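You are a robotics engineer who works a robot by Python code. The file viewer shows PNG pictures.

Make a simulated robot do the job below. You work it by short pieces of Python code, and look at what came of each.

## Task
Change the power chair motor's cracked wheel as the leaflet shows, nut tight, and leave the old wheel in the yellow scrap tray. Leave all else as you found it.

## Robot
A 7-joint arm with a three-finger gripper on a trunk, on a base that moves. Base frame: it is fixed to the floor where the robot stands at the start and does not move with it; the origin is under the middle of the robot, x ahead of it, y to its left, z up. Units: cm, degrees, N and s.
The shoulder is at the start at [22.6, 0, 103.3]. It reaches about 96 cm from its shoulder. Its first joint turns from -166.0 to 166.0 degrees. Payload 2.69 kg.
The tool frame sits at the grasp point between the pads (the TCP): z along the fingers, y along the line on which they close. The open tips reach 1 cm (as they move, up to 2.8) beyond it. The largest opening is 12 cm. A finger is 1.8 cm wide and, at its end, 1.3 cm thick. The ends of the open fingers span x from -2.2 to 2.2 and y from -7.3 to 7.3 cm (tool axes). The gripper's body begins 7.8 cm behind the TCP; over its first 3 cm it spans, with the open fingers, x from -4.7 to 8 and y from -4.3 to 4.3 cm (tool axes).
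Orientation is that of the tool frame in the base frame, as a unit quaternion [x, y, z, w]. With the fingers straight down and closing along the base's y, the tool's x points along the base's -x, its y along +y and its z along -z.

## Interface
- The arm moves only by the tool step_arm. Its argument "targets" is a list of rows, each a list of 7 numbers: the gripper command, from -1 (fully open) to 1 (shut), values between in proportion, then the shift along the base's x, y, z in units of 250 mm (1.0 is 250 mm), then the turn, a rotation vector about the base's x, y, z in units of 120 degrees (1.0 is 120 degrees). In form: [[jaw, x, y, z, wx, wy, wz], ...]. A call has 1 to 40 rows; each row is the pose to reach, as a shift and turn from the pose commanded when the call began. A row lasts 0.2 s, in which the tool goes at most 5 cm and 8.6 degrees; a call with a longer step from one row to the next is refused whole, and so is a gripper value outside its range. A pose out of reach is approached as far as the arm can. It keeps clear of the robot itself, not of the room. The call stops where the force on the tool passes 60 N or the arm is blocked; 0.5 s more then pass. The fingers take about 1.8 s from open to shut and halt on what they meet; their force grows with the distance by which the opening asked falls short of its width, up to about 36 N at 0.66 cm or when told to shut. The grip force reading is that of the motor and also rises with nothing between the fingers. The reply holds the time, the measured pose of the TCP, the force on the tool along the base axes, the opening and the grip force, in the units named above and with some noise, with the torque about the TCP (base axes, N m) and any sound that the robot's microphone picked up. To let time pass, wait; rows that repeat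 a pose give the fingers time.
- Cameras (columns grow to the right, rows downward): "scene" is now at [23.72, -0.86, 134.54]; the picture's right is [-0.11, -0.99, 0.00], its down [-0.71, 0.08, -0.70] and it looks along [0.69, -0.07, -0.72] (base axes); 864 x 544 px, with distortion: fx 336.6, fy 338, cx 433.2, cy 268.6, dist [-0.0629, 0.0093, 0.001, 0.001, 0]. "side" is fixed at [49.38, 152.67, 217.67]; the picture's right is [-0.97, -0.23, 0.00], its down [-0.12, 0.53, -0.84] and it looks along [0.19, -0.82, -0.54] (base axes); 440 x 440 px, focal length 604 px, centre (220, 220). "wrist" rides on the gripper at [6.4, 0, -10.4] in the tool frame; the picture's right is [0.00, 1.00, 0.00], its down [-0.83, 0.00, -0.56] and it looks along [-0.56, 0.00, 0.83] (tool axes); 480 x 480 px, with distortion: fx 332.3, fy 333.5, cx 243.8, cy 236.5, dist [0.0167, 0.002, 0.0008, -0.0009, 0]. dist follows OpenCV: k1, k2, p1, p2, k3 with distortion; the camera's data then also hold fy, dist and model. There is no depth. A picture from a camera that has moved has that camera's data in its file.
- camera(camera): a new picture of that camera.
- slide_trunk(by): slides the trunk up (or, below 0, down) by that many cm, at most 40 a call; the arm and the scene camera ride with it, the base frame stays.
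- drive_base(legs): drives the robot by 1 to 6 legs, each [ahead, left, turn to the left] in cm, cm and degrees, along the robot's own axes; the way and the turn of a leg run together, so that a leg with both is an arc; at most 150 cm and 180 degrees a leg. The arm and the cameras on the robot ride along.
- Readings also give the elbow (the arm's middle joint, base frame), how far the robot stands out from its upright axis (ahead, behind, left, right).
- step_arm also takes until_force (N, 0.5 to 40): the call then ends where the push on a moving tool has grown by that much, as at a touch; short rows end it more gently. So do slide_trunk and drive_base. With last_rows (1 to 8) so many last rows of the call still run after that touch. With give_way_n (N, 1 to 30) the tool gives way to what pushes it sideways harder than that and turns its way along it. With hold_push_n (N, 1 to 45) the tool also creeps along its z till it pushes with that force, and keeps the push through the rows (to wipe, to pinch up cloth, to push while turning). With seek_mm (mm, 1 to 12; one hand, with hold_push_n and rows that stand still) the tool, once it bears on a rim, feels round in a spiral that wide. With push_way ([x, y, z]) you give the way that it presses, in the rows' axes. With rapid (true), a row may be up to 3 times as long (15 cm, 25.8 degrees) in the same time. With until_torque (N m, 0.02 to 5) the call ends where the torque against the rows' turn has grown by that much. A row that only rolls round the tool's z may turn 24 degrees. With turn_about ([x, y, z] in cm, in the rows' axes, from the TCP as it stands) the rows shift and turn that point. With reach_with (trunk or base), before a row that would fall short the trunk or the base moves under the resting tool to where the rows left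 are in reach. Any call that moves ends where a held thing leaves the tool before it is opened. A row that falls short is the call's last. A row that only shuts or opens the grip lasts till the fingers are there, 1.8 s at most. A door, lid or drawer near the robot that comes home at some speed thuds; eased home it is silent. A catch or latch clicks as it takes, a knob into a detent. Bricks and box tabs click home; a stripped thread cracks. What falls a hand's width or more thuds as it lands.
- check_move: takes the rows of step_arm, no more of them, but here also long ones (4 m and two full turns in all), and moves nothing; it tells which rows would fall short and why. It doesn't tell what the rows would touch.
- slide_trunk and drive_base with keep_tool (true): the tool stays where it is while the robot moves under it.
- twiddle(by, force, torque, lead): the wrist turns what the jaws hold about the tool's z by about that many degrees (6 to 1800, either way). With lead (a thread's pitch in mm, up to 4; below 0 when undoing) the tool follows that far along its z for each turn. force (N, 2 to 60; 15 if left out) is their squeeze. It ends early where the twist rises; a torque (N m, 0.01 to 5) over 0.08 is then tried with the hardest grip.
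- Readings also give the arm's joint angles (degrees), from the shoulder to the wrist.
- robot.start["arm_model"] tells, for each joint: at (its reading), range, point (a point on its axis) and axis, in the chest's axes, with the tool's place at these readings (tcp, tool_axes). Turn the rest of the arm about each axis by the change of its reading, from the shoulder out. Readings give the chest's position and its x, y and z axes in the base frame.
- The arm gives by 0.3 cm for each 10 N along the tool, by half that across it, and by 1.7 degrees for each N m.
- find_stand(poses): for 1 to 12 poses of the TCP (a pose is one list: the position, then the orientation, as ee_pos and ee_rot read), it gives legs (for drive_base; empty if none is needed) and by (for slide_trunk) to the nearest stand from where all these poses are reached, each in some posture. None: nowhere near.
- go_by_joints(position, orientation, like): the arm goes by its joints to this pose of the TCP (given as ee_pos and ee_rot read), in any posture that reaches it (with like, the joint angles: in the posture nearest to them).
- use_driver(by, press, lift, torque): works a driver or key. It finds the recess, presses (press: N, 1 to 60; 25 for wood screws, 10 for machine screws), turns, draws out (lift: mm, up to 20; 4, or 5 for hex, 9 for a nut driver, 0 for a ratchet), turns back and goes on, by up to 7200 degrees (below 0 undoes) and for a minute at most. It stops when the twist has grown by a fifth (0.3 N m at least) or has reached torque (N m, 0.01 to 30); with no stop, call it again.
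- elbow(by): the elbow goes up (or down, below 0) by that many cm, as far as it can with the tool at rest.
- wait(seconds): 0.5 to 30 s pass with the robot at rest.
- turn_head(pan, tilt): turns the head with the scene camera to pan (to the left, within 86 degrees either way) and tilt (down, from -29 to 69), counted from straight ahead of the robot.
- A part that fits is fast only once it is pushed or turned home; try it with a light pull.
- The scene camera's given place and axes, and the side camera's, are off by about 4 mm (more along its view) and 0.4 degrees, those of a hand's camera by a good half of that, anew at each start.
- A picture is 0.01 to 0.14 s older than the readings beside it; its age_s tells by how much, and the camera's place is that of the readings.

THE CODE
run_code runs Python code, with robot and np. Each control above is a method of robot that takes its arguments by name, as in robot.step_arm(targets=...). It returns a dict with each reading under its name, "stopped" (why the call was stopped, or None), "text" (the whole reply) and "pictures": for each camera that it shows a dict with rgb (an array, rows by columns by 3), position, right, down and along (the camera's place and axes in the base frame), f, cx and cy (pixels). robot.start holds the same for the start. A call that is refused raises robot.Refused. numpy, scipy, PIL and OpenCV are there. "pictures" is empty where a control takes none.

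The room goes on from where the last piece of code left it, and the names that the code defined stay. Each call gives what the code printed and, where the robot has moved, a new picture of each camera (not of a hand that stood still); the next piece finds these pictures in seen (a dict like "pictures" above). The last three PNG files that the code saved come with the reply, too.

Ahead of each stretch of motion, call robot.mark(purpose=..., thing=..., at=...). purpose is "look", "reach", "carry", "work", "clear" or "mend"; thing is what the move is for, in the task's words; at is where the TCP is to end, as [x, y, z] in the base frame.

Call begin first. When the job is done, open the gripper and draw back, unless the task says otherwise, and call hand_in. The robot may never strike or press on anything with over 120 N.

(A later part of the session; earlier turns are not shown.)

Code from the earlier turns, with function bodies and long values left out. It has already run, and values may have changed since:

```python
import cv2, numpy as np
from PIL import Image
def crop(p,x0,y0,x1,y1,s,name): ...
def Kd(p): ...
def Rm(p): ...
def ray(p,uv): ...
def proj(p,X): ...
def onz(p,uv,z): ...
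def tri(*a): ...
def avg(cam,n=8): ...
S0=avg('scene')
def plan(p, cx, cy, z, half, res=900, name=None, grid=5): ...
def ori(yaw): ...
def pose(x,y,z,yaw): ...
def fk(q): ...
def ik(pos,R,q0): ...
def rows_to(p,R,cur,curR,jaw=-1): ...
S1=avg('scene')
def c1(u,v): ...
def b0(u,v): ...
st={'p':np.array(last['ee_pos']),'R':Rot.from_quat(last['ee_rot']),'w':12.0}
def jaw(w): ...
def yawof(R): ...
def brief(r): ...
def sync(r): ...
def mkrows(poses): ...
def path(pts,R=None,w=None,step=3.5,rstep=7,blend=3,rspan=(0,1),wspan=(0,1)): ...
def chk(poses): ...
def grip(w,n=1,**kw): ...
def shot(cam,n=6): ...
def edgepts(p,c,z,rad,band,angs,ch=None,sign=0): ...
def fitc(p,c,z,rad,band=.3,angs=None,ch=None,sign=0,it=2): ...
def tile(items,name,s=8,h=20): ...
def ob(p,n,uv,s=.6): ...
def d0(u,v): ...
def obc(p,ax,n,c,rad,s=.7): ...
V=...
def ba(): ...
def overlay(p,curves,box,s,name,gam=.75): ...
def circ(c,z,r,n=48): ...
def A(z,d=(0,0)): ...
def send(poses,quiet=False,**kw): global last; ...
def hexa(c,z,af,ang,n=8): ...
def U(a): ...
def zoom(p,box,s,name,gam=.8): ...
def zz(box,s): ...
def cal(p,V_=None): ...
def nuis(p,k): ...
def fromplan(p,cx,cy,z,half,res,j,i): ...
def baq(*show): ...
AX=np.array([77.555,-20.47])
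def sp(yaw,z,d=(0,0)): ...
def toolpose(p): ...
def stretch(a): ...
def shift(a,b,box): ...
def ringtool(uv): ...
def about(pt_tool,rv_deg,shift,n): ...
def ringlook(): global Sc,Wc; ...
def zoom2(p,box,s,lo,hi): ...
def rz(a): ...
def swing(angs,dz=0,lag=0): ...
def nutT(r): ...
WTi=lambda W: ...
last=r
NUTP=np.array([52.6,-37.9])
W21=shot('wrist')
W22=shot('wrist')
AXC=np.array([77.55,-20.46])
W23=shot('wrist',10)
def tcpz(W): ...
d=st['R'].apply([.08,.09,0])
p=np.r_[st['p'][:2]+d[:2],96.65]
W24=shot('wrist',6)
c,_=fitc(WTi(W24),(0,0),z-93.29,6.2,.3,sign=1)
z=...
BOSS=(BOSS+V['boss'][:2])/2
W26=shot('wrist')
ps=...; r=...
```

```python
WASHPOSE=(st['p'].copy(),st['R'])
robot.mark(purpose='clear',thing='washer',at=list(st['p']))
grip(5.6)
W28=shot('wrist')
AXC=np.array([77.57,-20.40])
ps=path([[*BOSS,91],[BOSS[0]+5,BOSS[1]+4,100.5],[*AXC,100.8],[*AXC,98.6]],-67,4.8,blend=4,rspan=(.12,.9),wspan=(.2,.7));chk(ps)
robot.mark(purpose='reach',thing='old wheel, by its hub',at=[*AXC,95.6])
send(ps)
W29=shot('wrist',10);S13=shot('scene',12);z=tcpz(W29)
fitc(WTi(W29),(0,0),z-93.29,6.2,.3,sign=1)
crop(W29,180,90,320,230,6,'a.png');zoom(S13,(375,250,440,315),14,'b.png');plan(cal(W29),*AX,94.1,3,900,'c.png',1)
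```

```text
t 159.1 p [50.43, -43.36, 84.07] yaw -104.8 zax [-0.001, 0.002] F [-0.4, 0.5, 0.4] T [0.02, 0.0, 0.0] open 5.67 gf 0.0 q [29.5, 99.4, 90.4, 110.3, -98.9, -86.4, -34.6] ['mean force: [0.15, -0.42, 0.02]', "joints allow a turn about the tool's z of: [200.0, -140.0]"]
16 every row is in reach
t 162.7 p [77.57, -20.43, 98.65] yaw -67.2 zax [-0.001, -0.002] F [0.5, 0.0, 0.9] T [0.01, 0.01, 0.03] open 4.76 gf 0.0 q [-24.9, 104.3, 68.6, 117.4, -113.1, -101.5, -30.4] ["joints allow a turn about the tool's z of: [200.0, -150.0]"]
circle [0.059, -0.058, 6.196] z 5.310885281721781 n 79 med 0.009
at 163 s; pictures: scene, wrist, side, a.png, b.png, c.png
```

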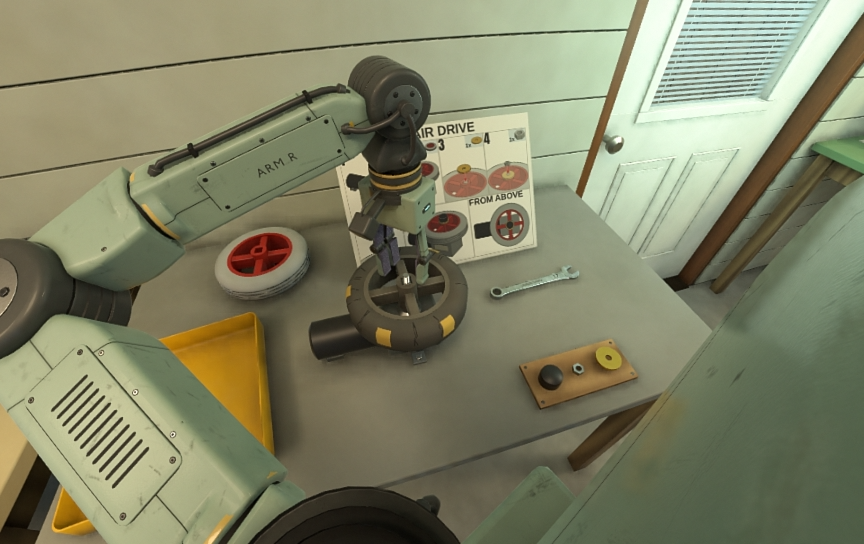

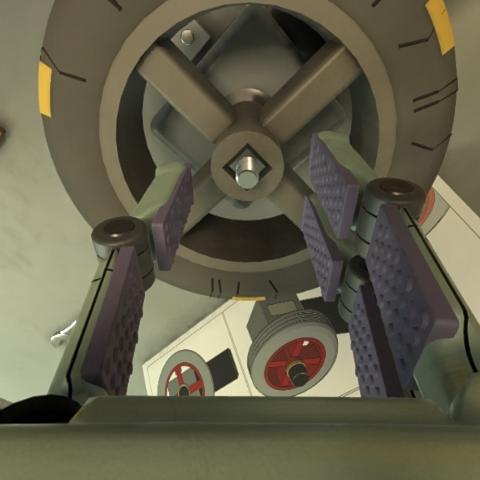

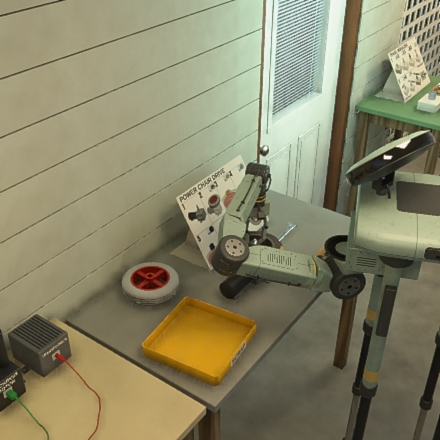

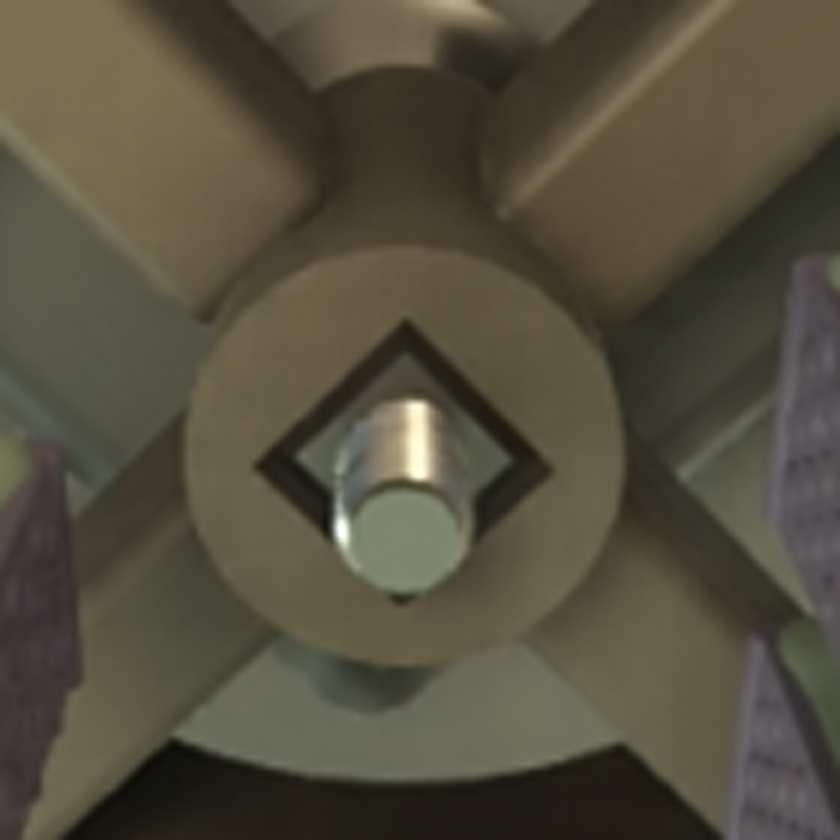

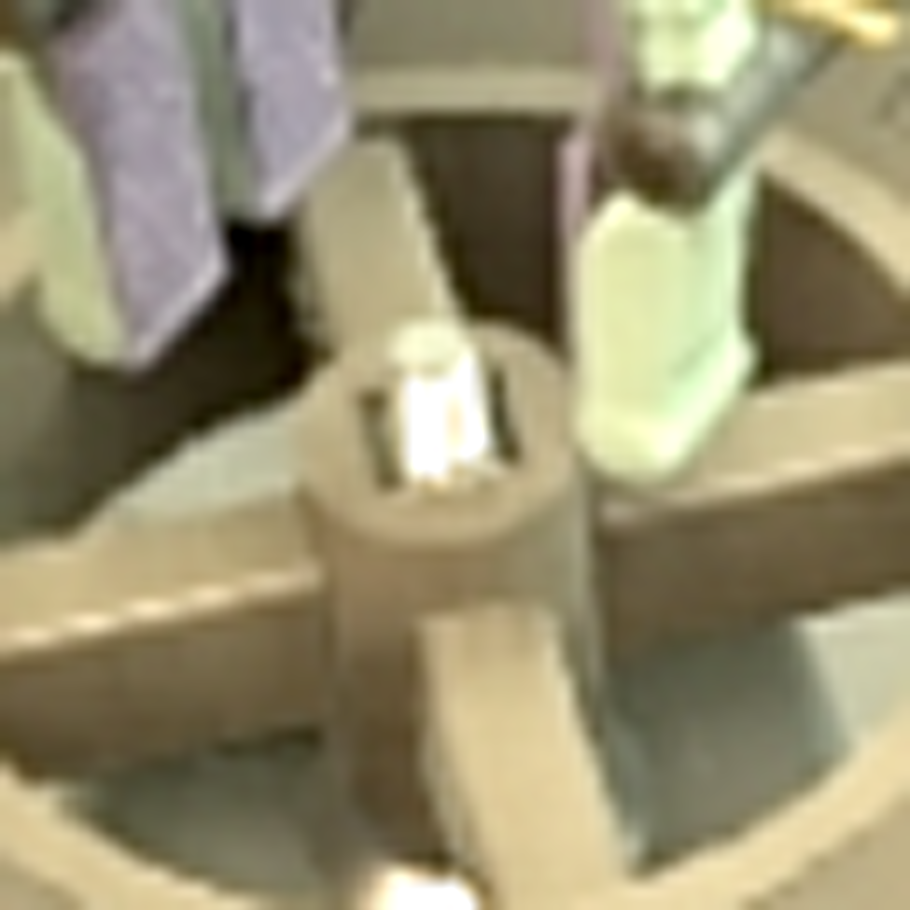

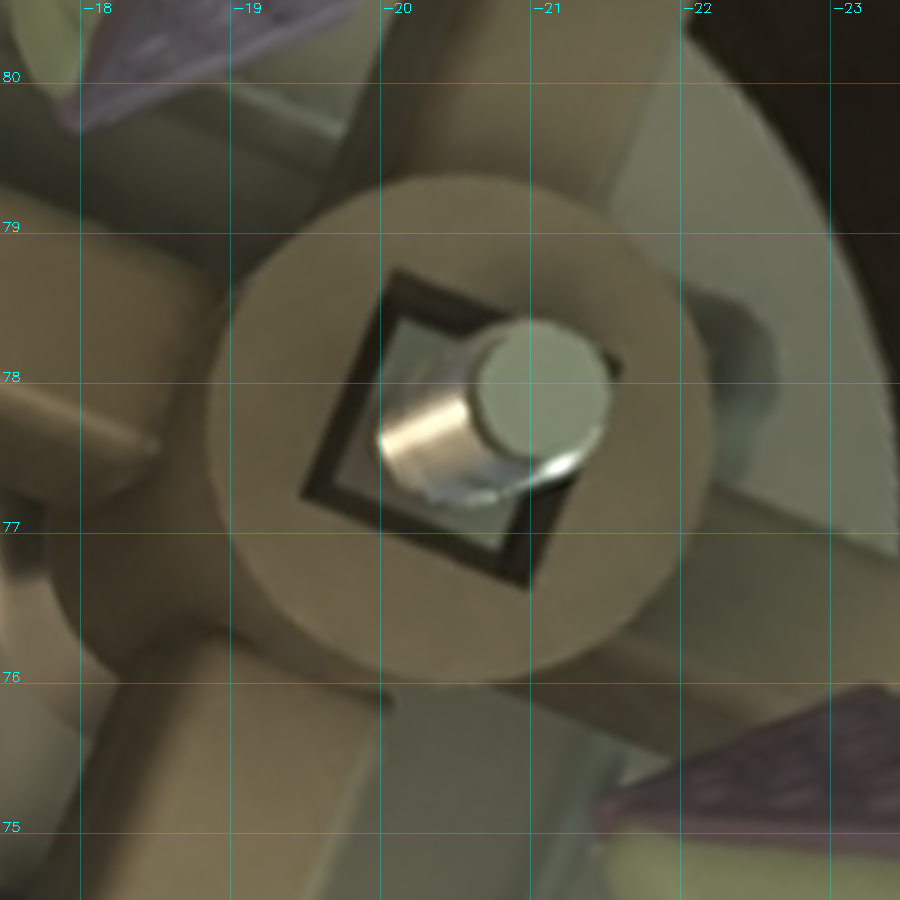

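```python
zs=zz((375,250),14);c29=cal(W29)
for a,b in (((420,617),(215,635)),((552,605),(393,708)),((441,432),(460,428))):
    print(tri((cal(S13),zs(*a)),(c29,proj(c29,fromplan(None,*AX,94.1,3,900,*b))[0])))
for zt in (92.4,92.7,93.0): print(zt,np.linalg.norm(onz(cal(S13),zs(486,615),zt)[:2]-AX))
print(onz(cal(S13),zs(441,432),94.25))
sq=np.array([fromplan(None,*AX,94.1,3,900,*b) for b in ((394,267),(299,496),(528,592),(624,362))]);print([np.degrees(np.arctan2(*(sq[i]-sq[i-1])[1::-1]))%90-90 for i in range(4)])
sq=np.array([fromplan(None,*AX,94.1,3,900,*b) for b in ((399,316),(333,482),(498,551))]);print([np.degrees(np.arctan2(*(sq[i]-sq[i-1])[1::-1]))%90-90 for i in (1,2)])
d=st['R'].apply([.03,-.05,0]);xy=st['p'][:2]+d[:2]
r=send([([*xy,z],st['R'],4.4) for z in (98.1,97.6,97.1,96.6,96.25,96.0,95.85,95.75)],until_force=4)
W30=shot('wrist',6);z=tcpz(W30)
c,_=fitc(WTi(W30),(0,0),z-93.29,6.2,.3,sign=1)
```

```text
(array([ 76.41, -19.26,  92.84]), [0.03171140797561253, 0.031711407975605614])
(array([ 75.89, -20.71,  92.44]), [0.050444834929002216, 0.05044483492900512])
(array([ 77.73, -20.6 ,  93.92]), [0.0017053481430766286, 0.0017053481430775968])
92.4 1.333406463368771
92.7 1.5790628799481103
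93.0 1.8267155223398974
[ 77.48 -20.45  94.25]
[np.float64(-22.44275336529408), np.float64(-22.530979230465363), np.float64(-22.744112106626275), np.float64(-22.655232708679648)]
[np.float64(-21.682291613244928), np.float64(-22.69379494509205)]
t 164.8 p [77.42, -20.46, 95.83] yaw -67.2 zax [-0.001, -0.002] F [0.0, -0.1, -0.5] T [0.01, 0.0, -0.03] open 4.38 gf 0.1 q [-25.1, 102.1, 71.1, 119.8, -110.3, -99.8, -31.3] ["joints allow a turn about the tool's z of: [200.0, -150.0]", "stopped in row 8: the force on the tool changed by as much as was asked; the commanded pose now lies on the row's line, as far along as the tool got"]
circle [0.007, 0.107, 6.184] z 2.5833605242647906 n 81 med 0.006
at 165 s; pictures: scene, wrist, side
```

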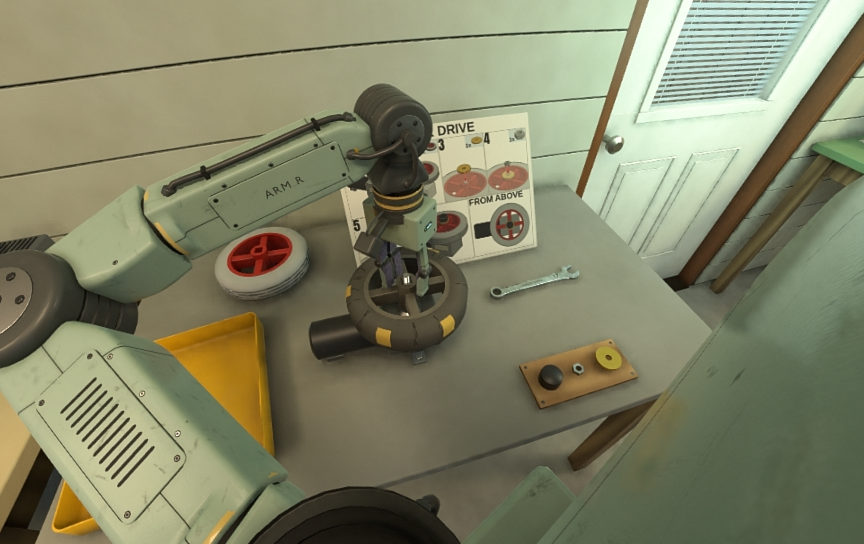

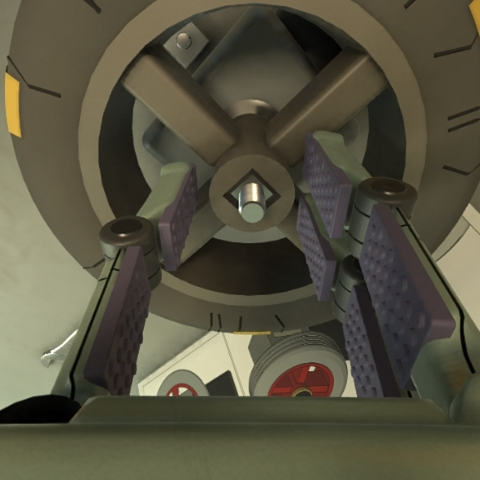

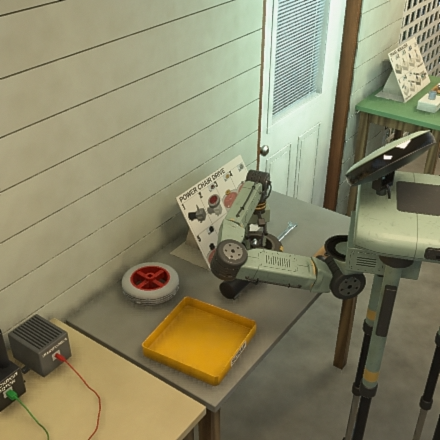

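```python
p=st['p']+st['R'].apply([0,.07,-.06])
send([(p,st['R'],4.0),(p,st['R'],0)])
W31=shot('wrist',8);z=tcpz(W31);fitc(WTi(W31),(0,0),z-93.29,6.2,.3,sign=1)
WHEEL_ON=(st['p'].copy(),st['R'],last['ee_pos'])
robot.mark(purpose='carry',thing='old wheel, to the yellow scrap tray',at=[87.5,17.7,87.8])
r=send(path([st['p']+[0,0,9.3]],step=.5),until_force=25)
W32=shot('wrist',8);S14=shot('scene')
plan(cal(S1),88,17,84,20,800,'a.png',5)
Image.fromarray(np.hstack([W31['rgb'],W32['rgb']])).save('b.png');zoom(S14,(330,180,480,370),5,'c.png')
```

```text
t 165.8 p [77.62, -20.53, 95.98] yaw -67.3 zax [-0.003, -0.001] F [0.1, -1.0, -1.4] T [0.01, -0.01, -0.03] open 3.33 gf 35.7 q [-25.0, 102.2, 71.0, 119.5, -110.3, -99.9, -31.1] ["joints allow a turn about the tool's z of: [200.0, -150.0]"]
circle [0.117, 0.049, 6.16] z 2.6281406767285063 n 83 med 0.009
t 170.3 p [77.75, -20.51, 105.25] yaw -67.0 zax [-0.003, -0.001] F [-0.2, 0.6, -10.2] T [0.02, -0.04, 0.0] open 3.33 gf 36.2 q [-23.5, 108.8, 62.4, 110.9, -118.8, -107.0, -29.3] ["joints allow a turn about the tool's z of: [200.0, -150.0]"]
at 170 s; pictures: scene, wrist, side, a.png, b.png, c.png
```

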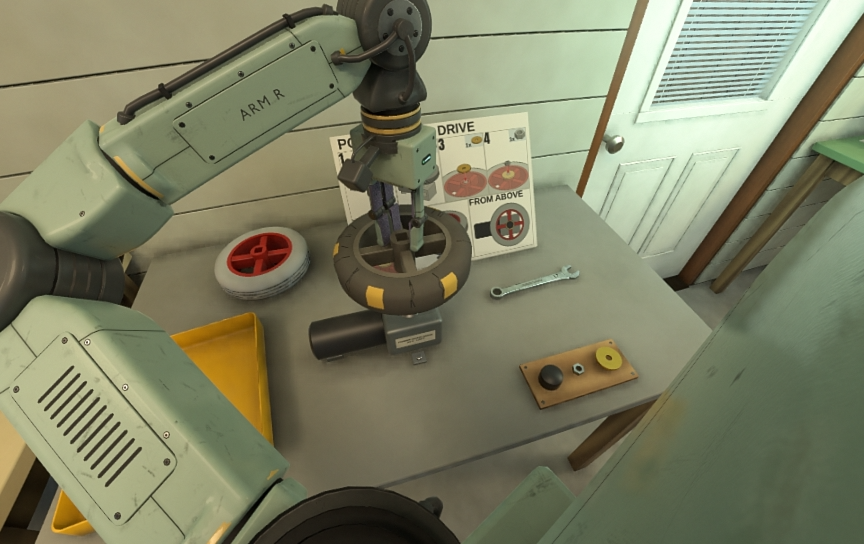

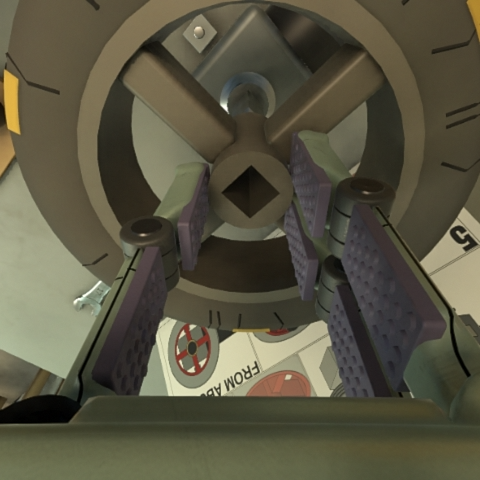

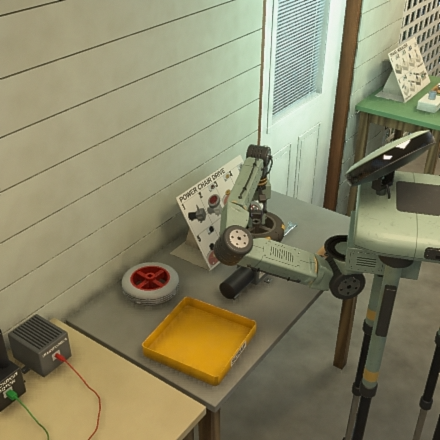

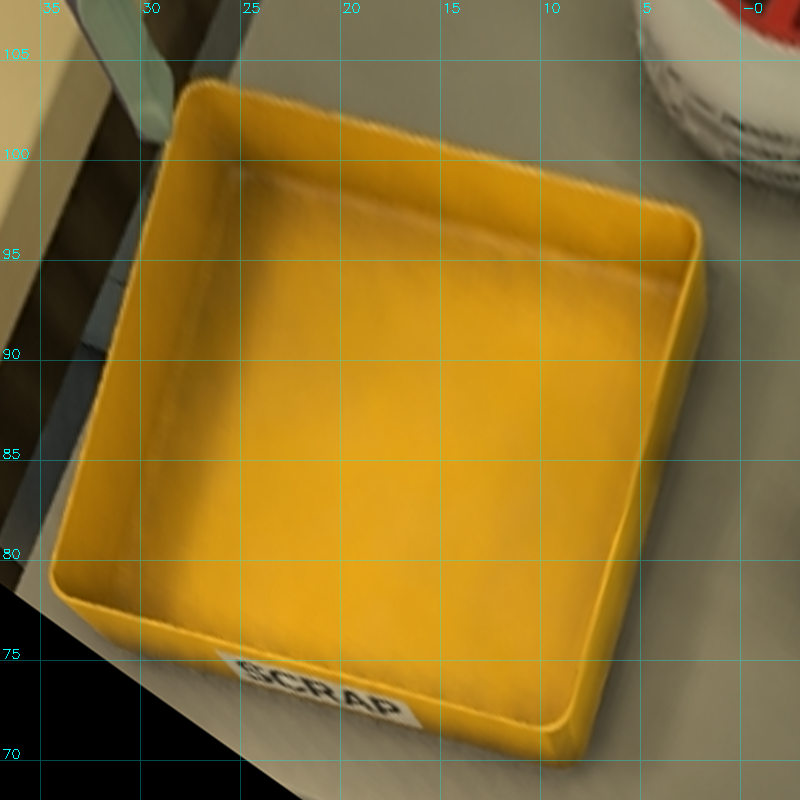

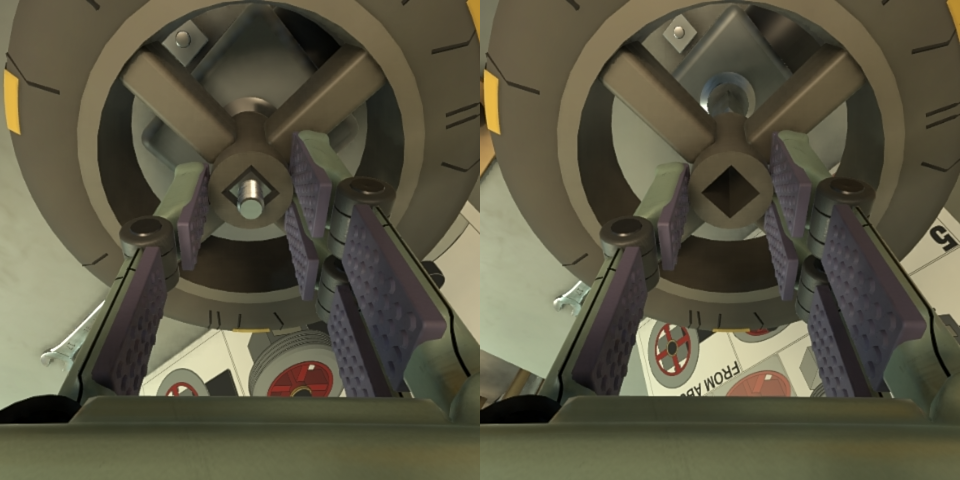

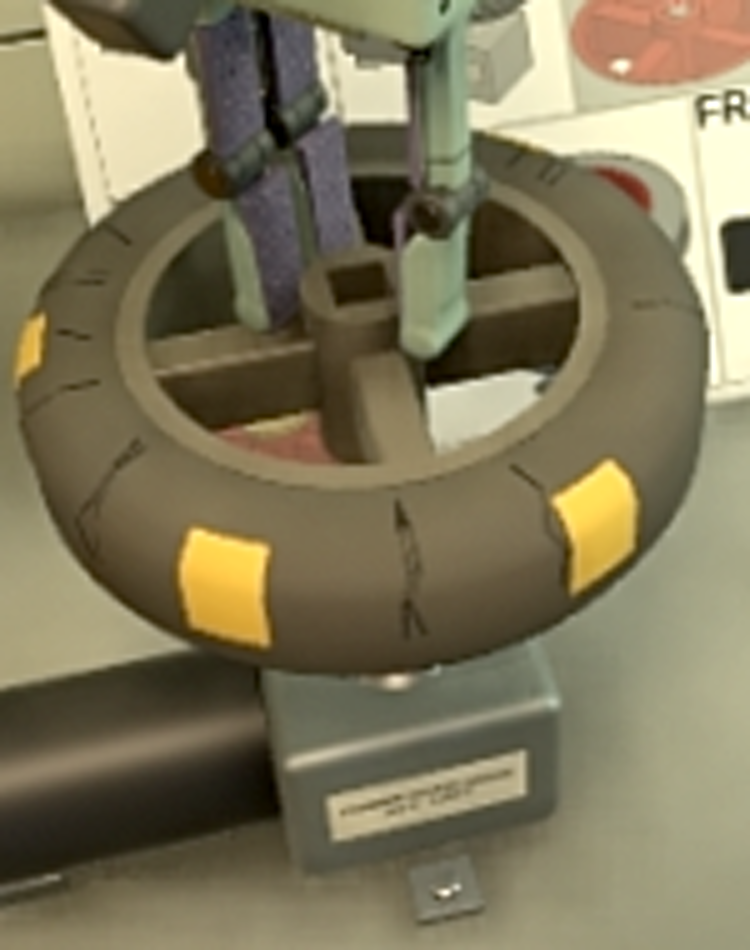

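```python
TR=np.array([87.7,18.1])
ps=path([[*TR,105],[*TR,89]],blend=9,step=3.2);chk(ps)
send(ps)
r=send(path([[*TR,86.8]],step=.2),until_force=9)
W33=shot('wrist');S15=shot('scene',16)
zoom(S15,(370,250,450,365),9,'a.png')
```

```text
19 every row is in reach
t 174.6 p [88.0, 18.06, 88.97] yaw -67.0 zax [-0.003, -0.001] F [-0.3, -0.8, -10.6] T [-0.01, -0.01, -0.01] open 3.33 gf 36.0 q [-77.9, 99.8, 82.4, 114.1, -102.2, -92.8, 30.0] ["joints allow a turn about the tool's z of: [140.0, -150.0]"]
t 177.1 p [87.84, 18.08, 87.92] yaw -67.0 zax [0.0, 0.0] F [0.1, 0.3, -7.6] T [-0.11, 0.18, -0.02] open 3.33 gf 35.6 q [-78.1, 98.8, 83.3, 114.8, -100.9, -92.4, 29.7] ["joints allow a turn about the tool's z of: [140.0, -180.0]", "stopped in row 10: the force on the tool changed by as much as was asked; the commanded pose now lies on the row's line, as far along as the tool got"]
at 177 s; pictures: scene, wrist, side, a.png
```

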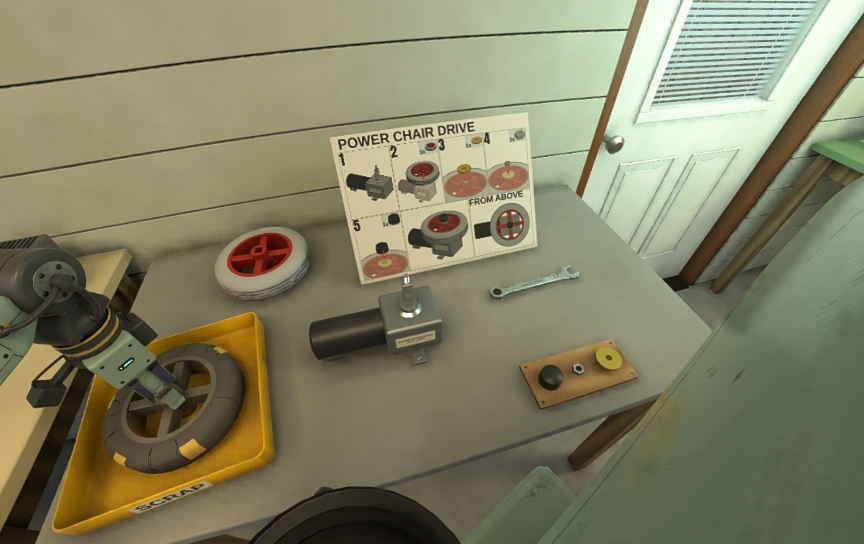

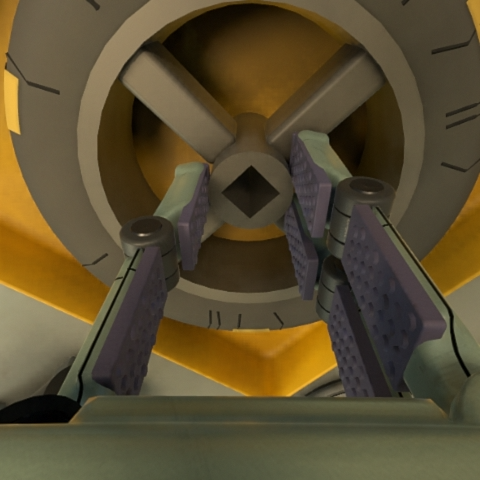

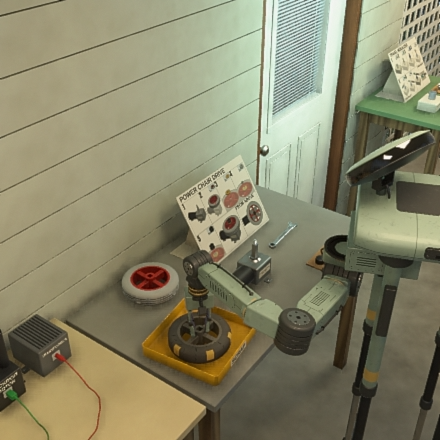

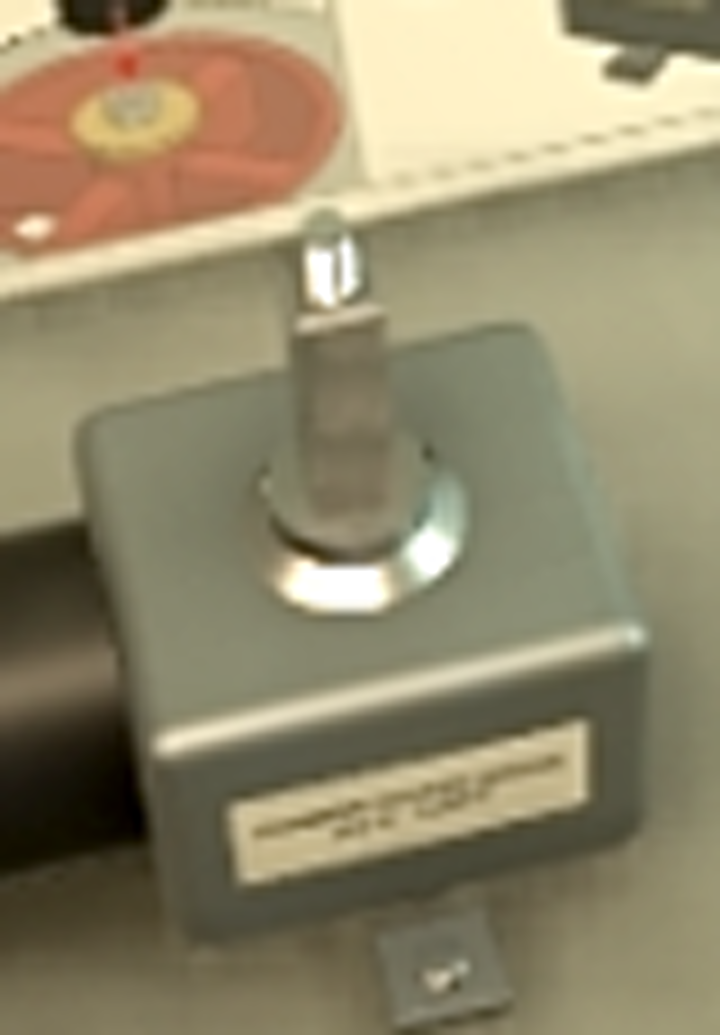

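```python
cN,_=fitc(cal(S15),(110.7,-4.3),84.8,6.95,.5,ch=(0,1,0),sign=1)
fitc(cal(S0),(110.7,-4.3),84.8,6.95,.5,ch=(0,1,0),sign=1)
NW=cN[:2]
robot.mark(purpose='clear',thing='old wheel',at=list(st['p']))
p=st['p']+[0,0,-.12];send([(p,st['R'],0),(p,st['R'],4.8)])
ps=path([[*TR,93],[*NW,93],[*NW,90]],-68.5,4.8,blend=4,rspan=(.2,.8));chk(ps)
robot.mark(purpose='reach',thing='new wheel, by its hub',at=[*NW,87.4])
send(ps)
W34=shot('wrist',10);z=tcpz(W34)
fitc(WTi(W34),(0,0),z-84.8,6.95,.6,ch=(0,1,0),sign=1)
plan(cal(W34),*NW,85.75,3,900,'a.png',1)
```

```text
circle [111.429, -4.214, 6.947] z 84.8 n 90 med 0.025
circle [111.276, -4.15, 6.927] z 84.8 n 90 med 0.057
t 178.0 p [87.68, 18.18, 87.83] yaw -67.0 zax [0.0, 0.0] F [-0.6, 0.5, 0.6] T [0.01, -0.01, -0.01] open 4.75 gf 0.2 q [-78.2, 98.6, 83.4, 114.9, -100.7, -92.3, 29.8] ["joints allow a turn about the tool's z of: [140.0, -180.0]"]
14 every row is in reach
t 181.3 p [111.39, -4.49, 89.84] yaw -68.7 zax [-0.005, -0.004] F [-0.8, -0.5, -0.3] T [0.01, -0.02, 0.0] open 4.75 gf 0.0 q [-23.0, 99.5, 89.7, 58.5, -98.3, -95.3, 32.9] ["joints allow a turn about the tool's z of: [140.0, -210.0]"]
circle [0.241, 0.426, 6.963] z 4.974255839616674 n 69 med 0.01
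at 181 s; pictures: scene, wrist, side, a.png
```

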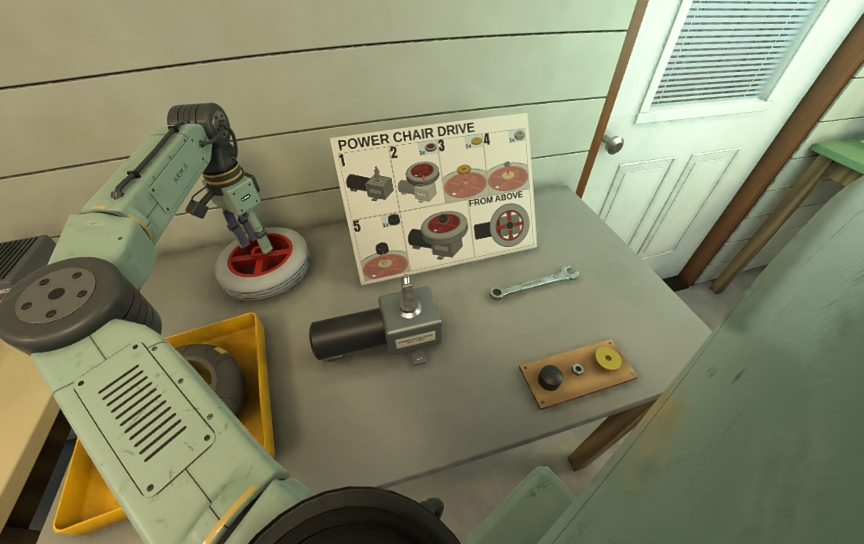

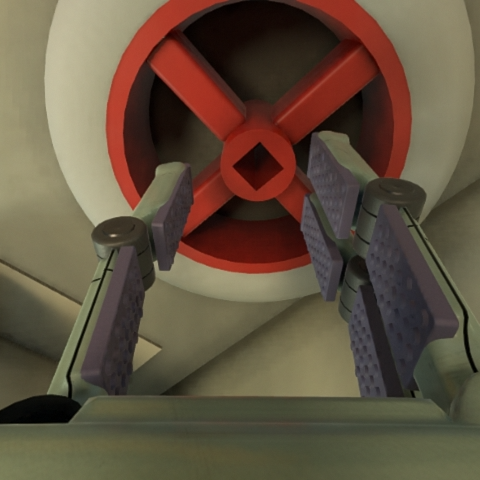

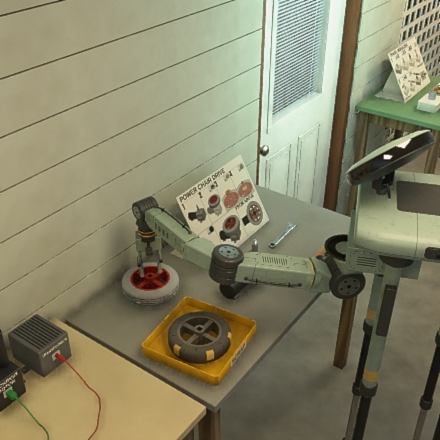

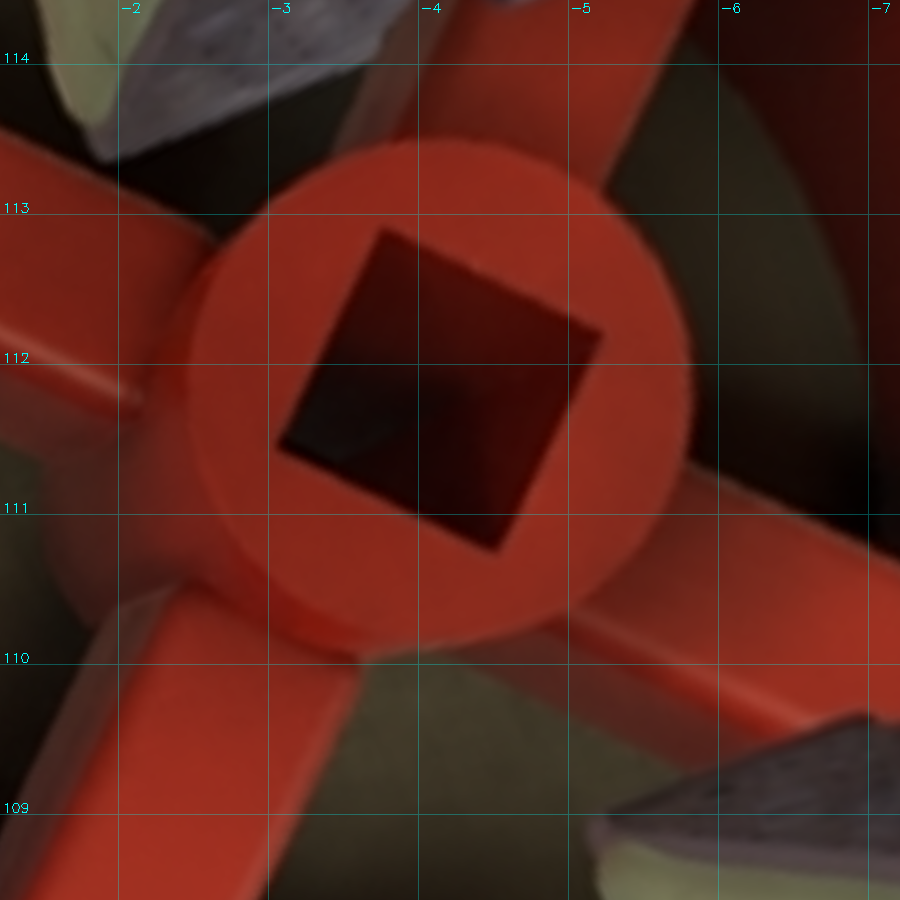

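```python
r=send(path([[111.75,-4.05,88.9],[111.75,-4.05,87.6]],-70.5,4.4,step=.7,blend=.5),until_force=4)
W35=shot('wrist',6);z=tcpz(W35)
c,rr=fitc(WTi(W35),(0,0),z-84.8,6.95,.5,ch=(0,1,0),sign=1)
fitc(WTi(W35),(0,0),z-85.76,1.68,.25,np.r_[np.arange(70,110,3),np.arange(160,205,3),np.arange(250,290,3)],ch=(1,0,0),sign=-1)
```

```text
t 183.0 p [111.7, -4.16, 87.61] yaw -70.4 zax [-0.005, -0.004] F [0.6, -0.4, 0.0] T [0.03, -0.02, 0.02] open 4.42 gf 0.1 q [-23.1, 98.3, 91.5, 58.3, -98.2, -93.2, 35.2] ["joints allow a turn about the tool's z of: [130.0, -210.0]"]
circle [0.111, -0.046, 6.907] z 2.736076248933628 n 73 med 0.01
circle [0.137, -0.069, 1.672] z 1.7760762489336201 n 43 med 0.007
at 183 s; pictures: scene, wrist, side
```

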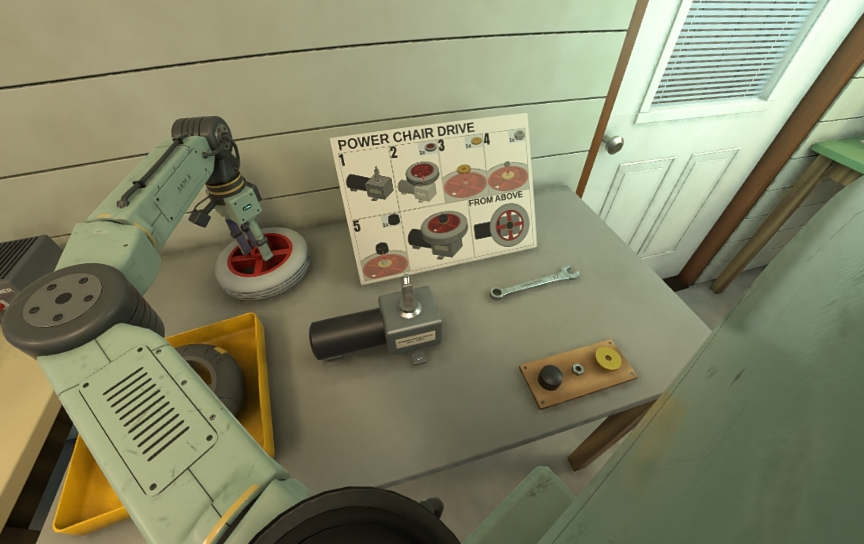

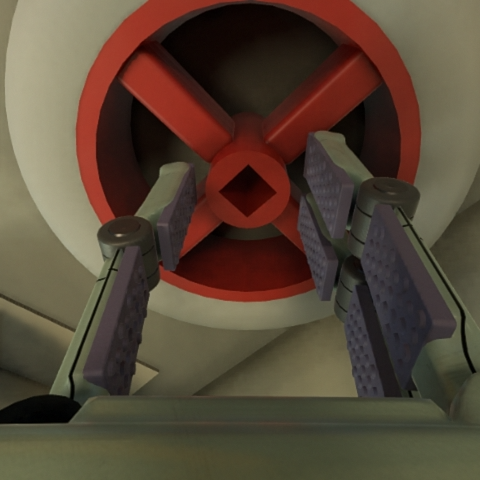

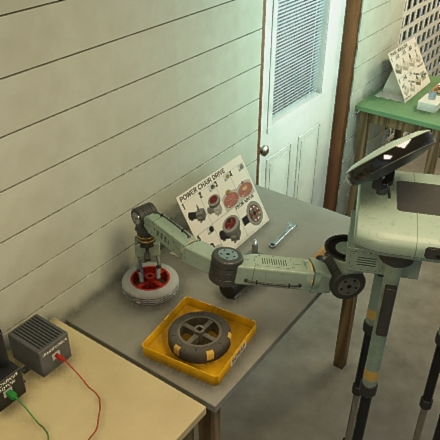

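```python
p=st['p']+st['R'].apply([.05,-.04,.13]);send([(p,st['R'],4.0),(p,st['R'],0)])
W36=shot('wrist',6);z=tcpz(W36);fitc(WTi(W36),(0,0),z-84.8,6.95,.4,ch=(0,1,0),sign=1)
xy=st['p'][:2].copy();AXC=np.array([77.58,-20.50])
ps=path([[*xy,92],[100,-4.5,101],[88,-10,105.5],[*AXC,105.5],[*AXC,104.2]],-67.2,blend=4,step=2.8);chk(ps)
robot.mark(purpose='carry',thing='new wheel, onto the motor shaft',at=[*AXC,95.9])
if 3.1<last['opening']<3.5:
    send(ps)
W37=shot('wrist',10);S16=shot('scene',12)
for W in (W31,W32): fitc(WTi(W),(0,0),2.65,6.95,.4,sign=-1)
for W in (W36,W37): fitc(WTi(W),(0,0),2.65,6.95,.4,ch=(0,1,0),sign=1)
z=tcpz(W37)-2.65;fitc(cal(S16),AX,z,6.95,.5,np.arange(10,290,3),ch=(0,1,0),sign=1)
print(toolpose(W37)[0],yawof(toolpose(W37)[1]))
crop(W37,160,20,340,240,5,'a.png')
```

```text
t 183.9 p [111.67, -4.21, 87.52] yaw -70.5 zax [-0.006, -0.005] F [-4.3, -0.4, 0.0] T [0.11, -0.26, 0.08] open 3.26 gf 34.0 q [-23.1, 98.2, 91.5, 58.4, -98.2, -93.3, 35.2] ["joints allow a turn about the tool's z of: [130.0, -210.0]"]
circle [0.095, 0.067, 6.935] z 2.6688298743259224 n 75 med 0.009
20 every row is in reach
t 188.4 p [77.56, -20.75, 104.32] yaw -67.4 zax [-0.006, -0.001] F [0.2, -0.6, -11.2] T [-0.03, 0.05, -0.02] open 3.26 gf 35.7 q [-26.7, 115.3, 67.2, 111.6, -122.4, -99.6, -25.3] ["joints allow a turn about the tool's z of: [200.0, -150.0]"]
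circle [0.109, 0.049, 6.918] z 2.65 n 72 med 0.009
circle [0.113, 0.051, 6.917] z 2.65 n 72 med 0.008
circle [0.103, 0.067, 6.924] z 2.65 n 75 med 0.011
circle [0.096, 0.07, 6.925] z 2.65 n 74 med 0.009
circle [77.585, -20.563, 6.967] z 101.74976185359625 n 94 med 0.022
[ 77.71 -20.71 104.48] -67.53082579547021
at 188 s; pictures: scene, wrist, side, a.png
```

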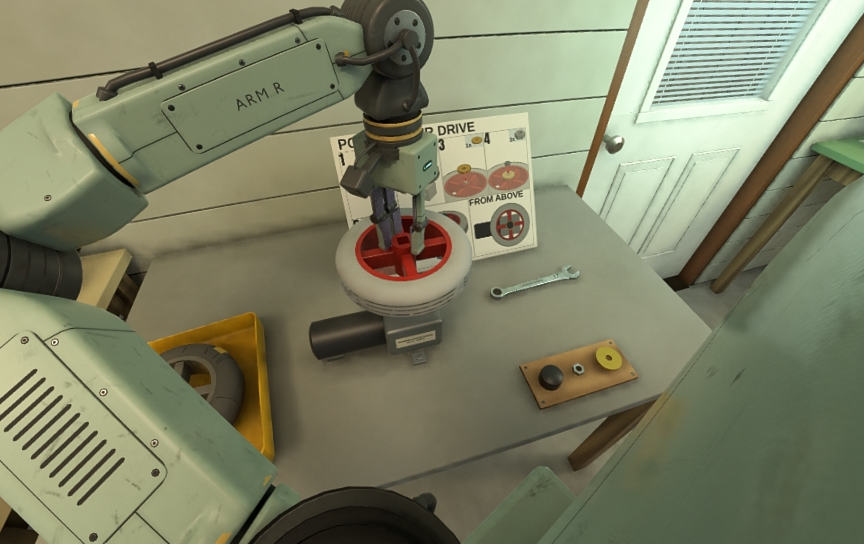

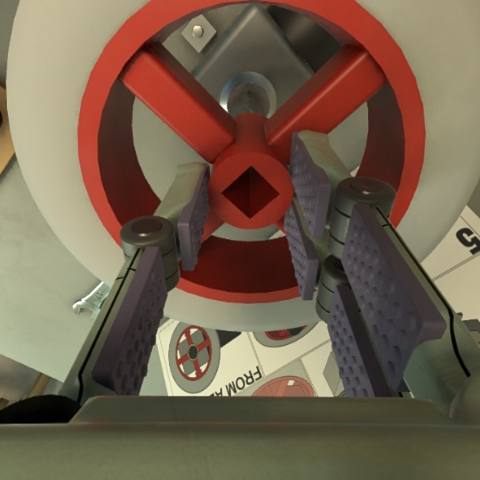

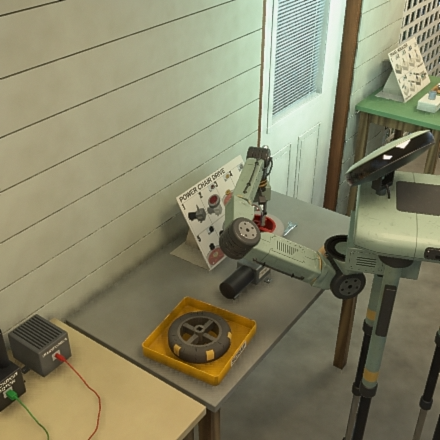

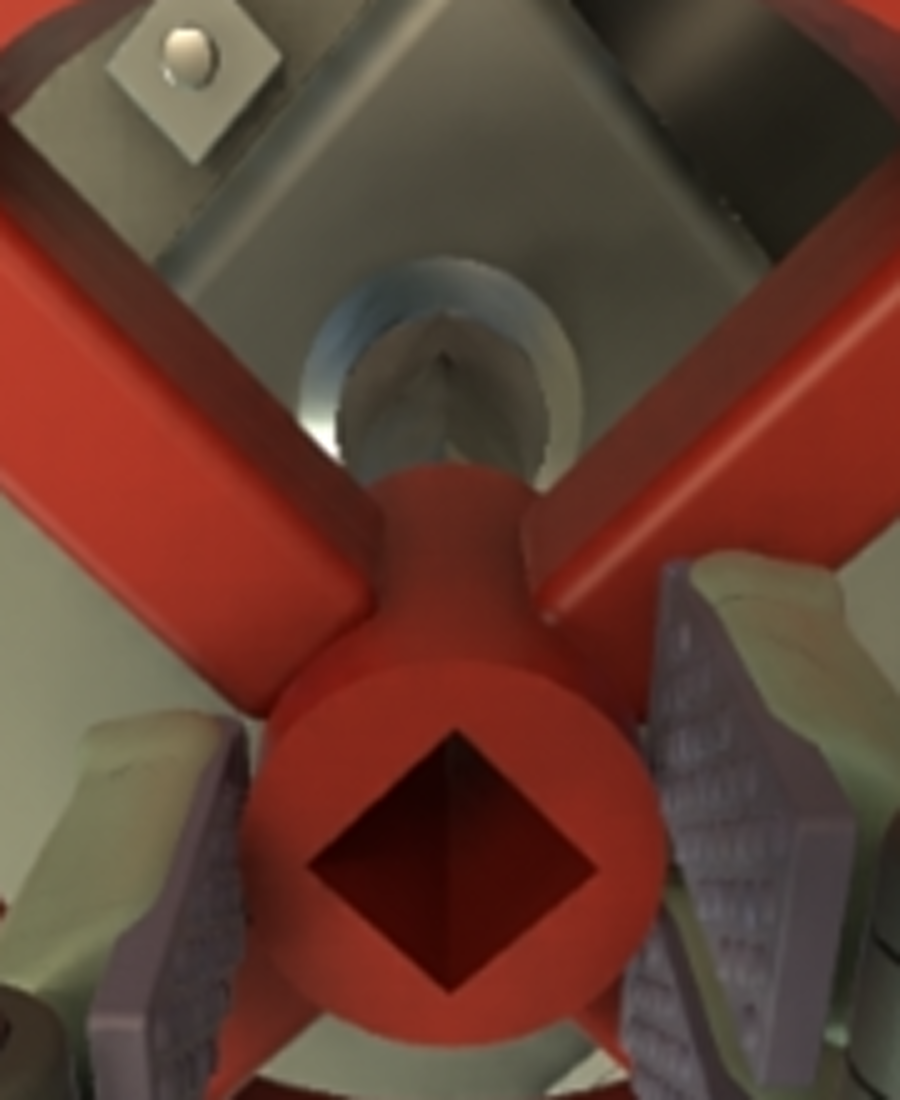

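```python
xy=AXC+[0,.06]
zs_=list(np.arange(103.7,101.9,-.5))+list(np.arange(101.85,100.8,-.25))+list(np.arange(100.4,96.6,-.5))+list(np.arange(96.6,95.3,-.2))
r=send([([*xy,z],ori(-67.1),0) for z in zs_],until_force=12)
W38=shot('wrist',10);S17=shot('scene',12)
fitc(cal(S17),AX,93.29,6.95,.5,np.arange(10,290,3),ch=(0,1,0),sign=1)
Image.fromarray(np.hstack([cv2.resize(W['rgb'][80:240,190:310],None,fx=5,fy=5,interpolation=cv2.INTER_CUBIC) for W in (W31,W38)])).save('a.png')
```

```text
t 193.9 p [77.55, -20.5, 95.99] yaw -66.9 zax [-0.004, -0.002] F [-0.7, 0.6, -7.4] T [-0.03, 0.06, 0.03] open 3.26 gf 35.7 q [-27.6, 110.1, 75.2, 119.6, -114.9, -92.2, -28.1] ["joints allow a turn about the tool's z of: [200.0, -150.0]", "stopped in row 24: the force on the tool changed by as much as was asked; the commanded pose now lies on the row's line, as far along as the tool got"]
circle [77.578, -20.457, 6.956] z 93.29 n 94 med 0.02
at 194 s; pictures: scene, wrist, side, a.png
```

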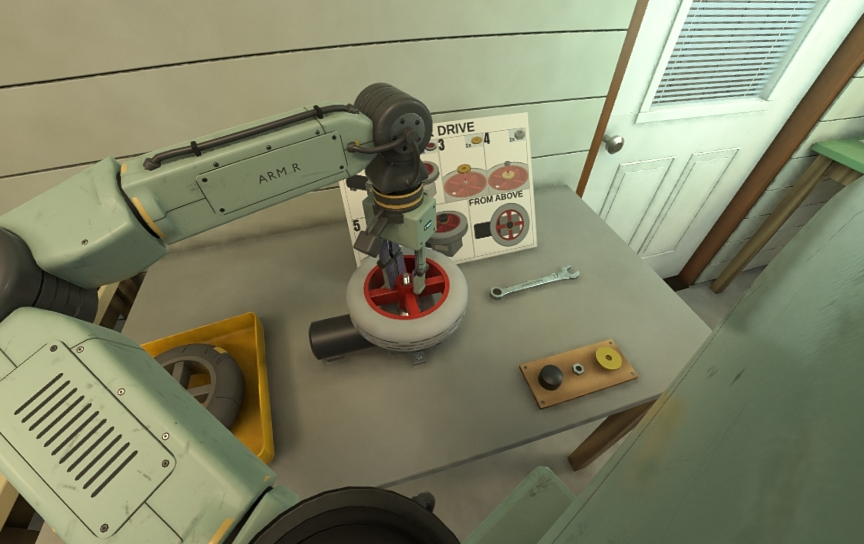

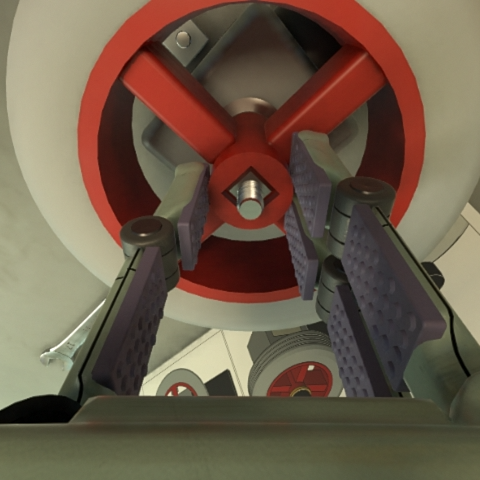

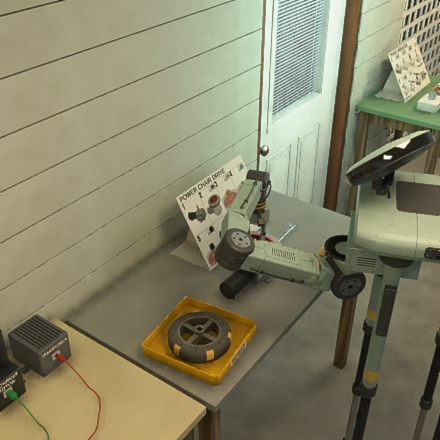

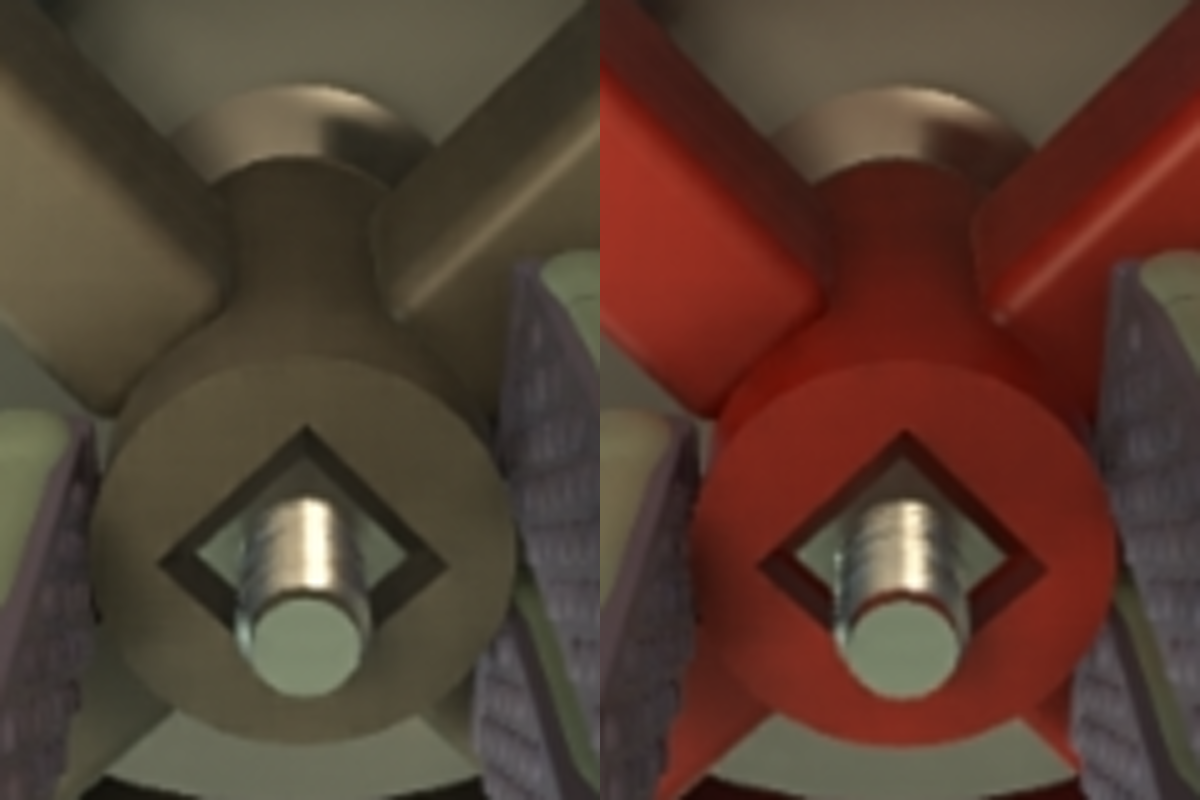

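```python
robot.mark(purpose='clear',thing='new wheel',at=list(st['p']))
grip(4.8)
xy=st['p'][:2].copy()
ps=path([[*xy,101.5],[BOSS[0]+3,BOSS[1]+2.5,99],[*BOSS,91],[*BOSS,85.4]],-105,5.7,blend=3.5,rspan=(.1,.85),wspan=(.1,.5))
ps+=[([*BOSS,z],ori(-105),5.7) for z in (84.7,84.25,84.08)]
robot.mark(purpose='reach',thing='washer',at=[*BOSS,84.08])
send(ps)
W39=shot('wrist',6)
for W in (W28,W39): c,_=fitc(WTi(W),(0,0),2.0,2.2,.3,ch=(0,1,-.5),sign=-1)
```

```text
t 194.8 p [77.49, -20.52, 96.03] yaw -66.9 zax [-0.006, -0.001] F [0.7, -0.3, -0.1] T [-0.01, 0.0, -0.02] open 4.76 gf 0.0 q [-27.4, 110.0, 75.2, 119.5, -114.8, -92.2, -28.2] ['mean force: [-0.33, -0.1, -1.88]', "joints allow a turn about the tool's z of: [200.0, -150.0]"]
t 198.9 p [50.36, -43.31, 83.99] yaw -105.1 zax [-0.001, 0.002] F [0.2, 0.7, 0.0] T [-0.02, -0.01, -0.01] open 5.75 gf 0.0 q [29.7, 101.8, 92.3, 110.3, -100.5, -83.8, -34.0] ["joints allow a turn about the tool's z of: [200.0, -140.0]"]
circle [0.014, -0.006, 2.194] z 2.0 n 90 med 0.004
circle [-0.008, 0.066, 2.202] z 2.0 n 90 med 0.005
at 199 s; pictures: scene, wrist, side
```

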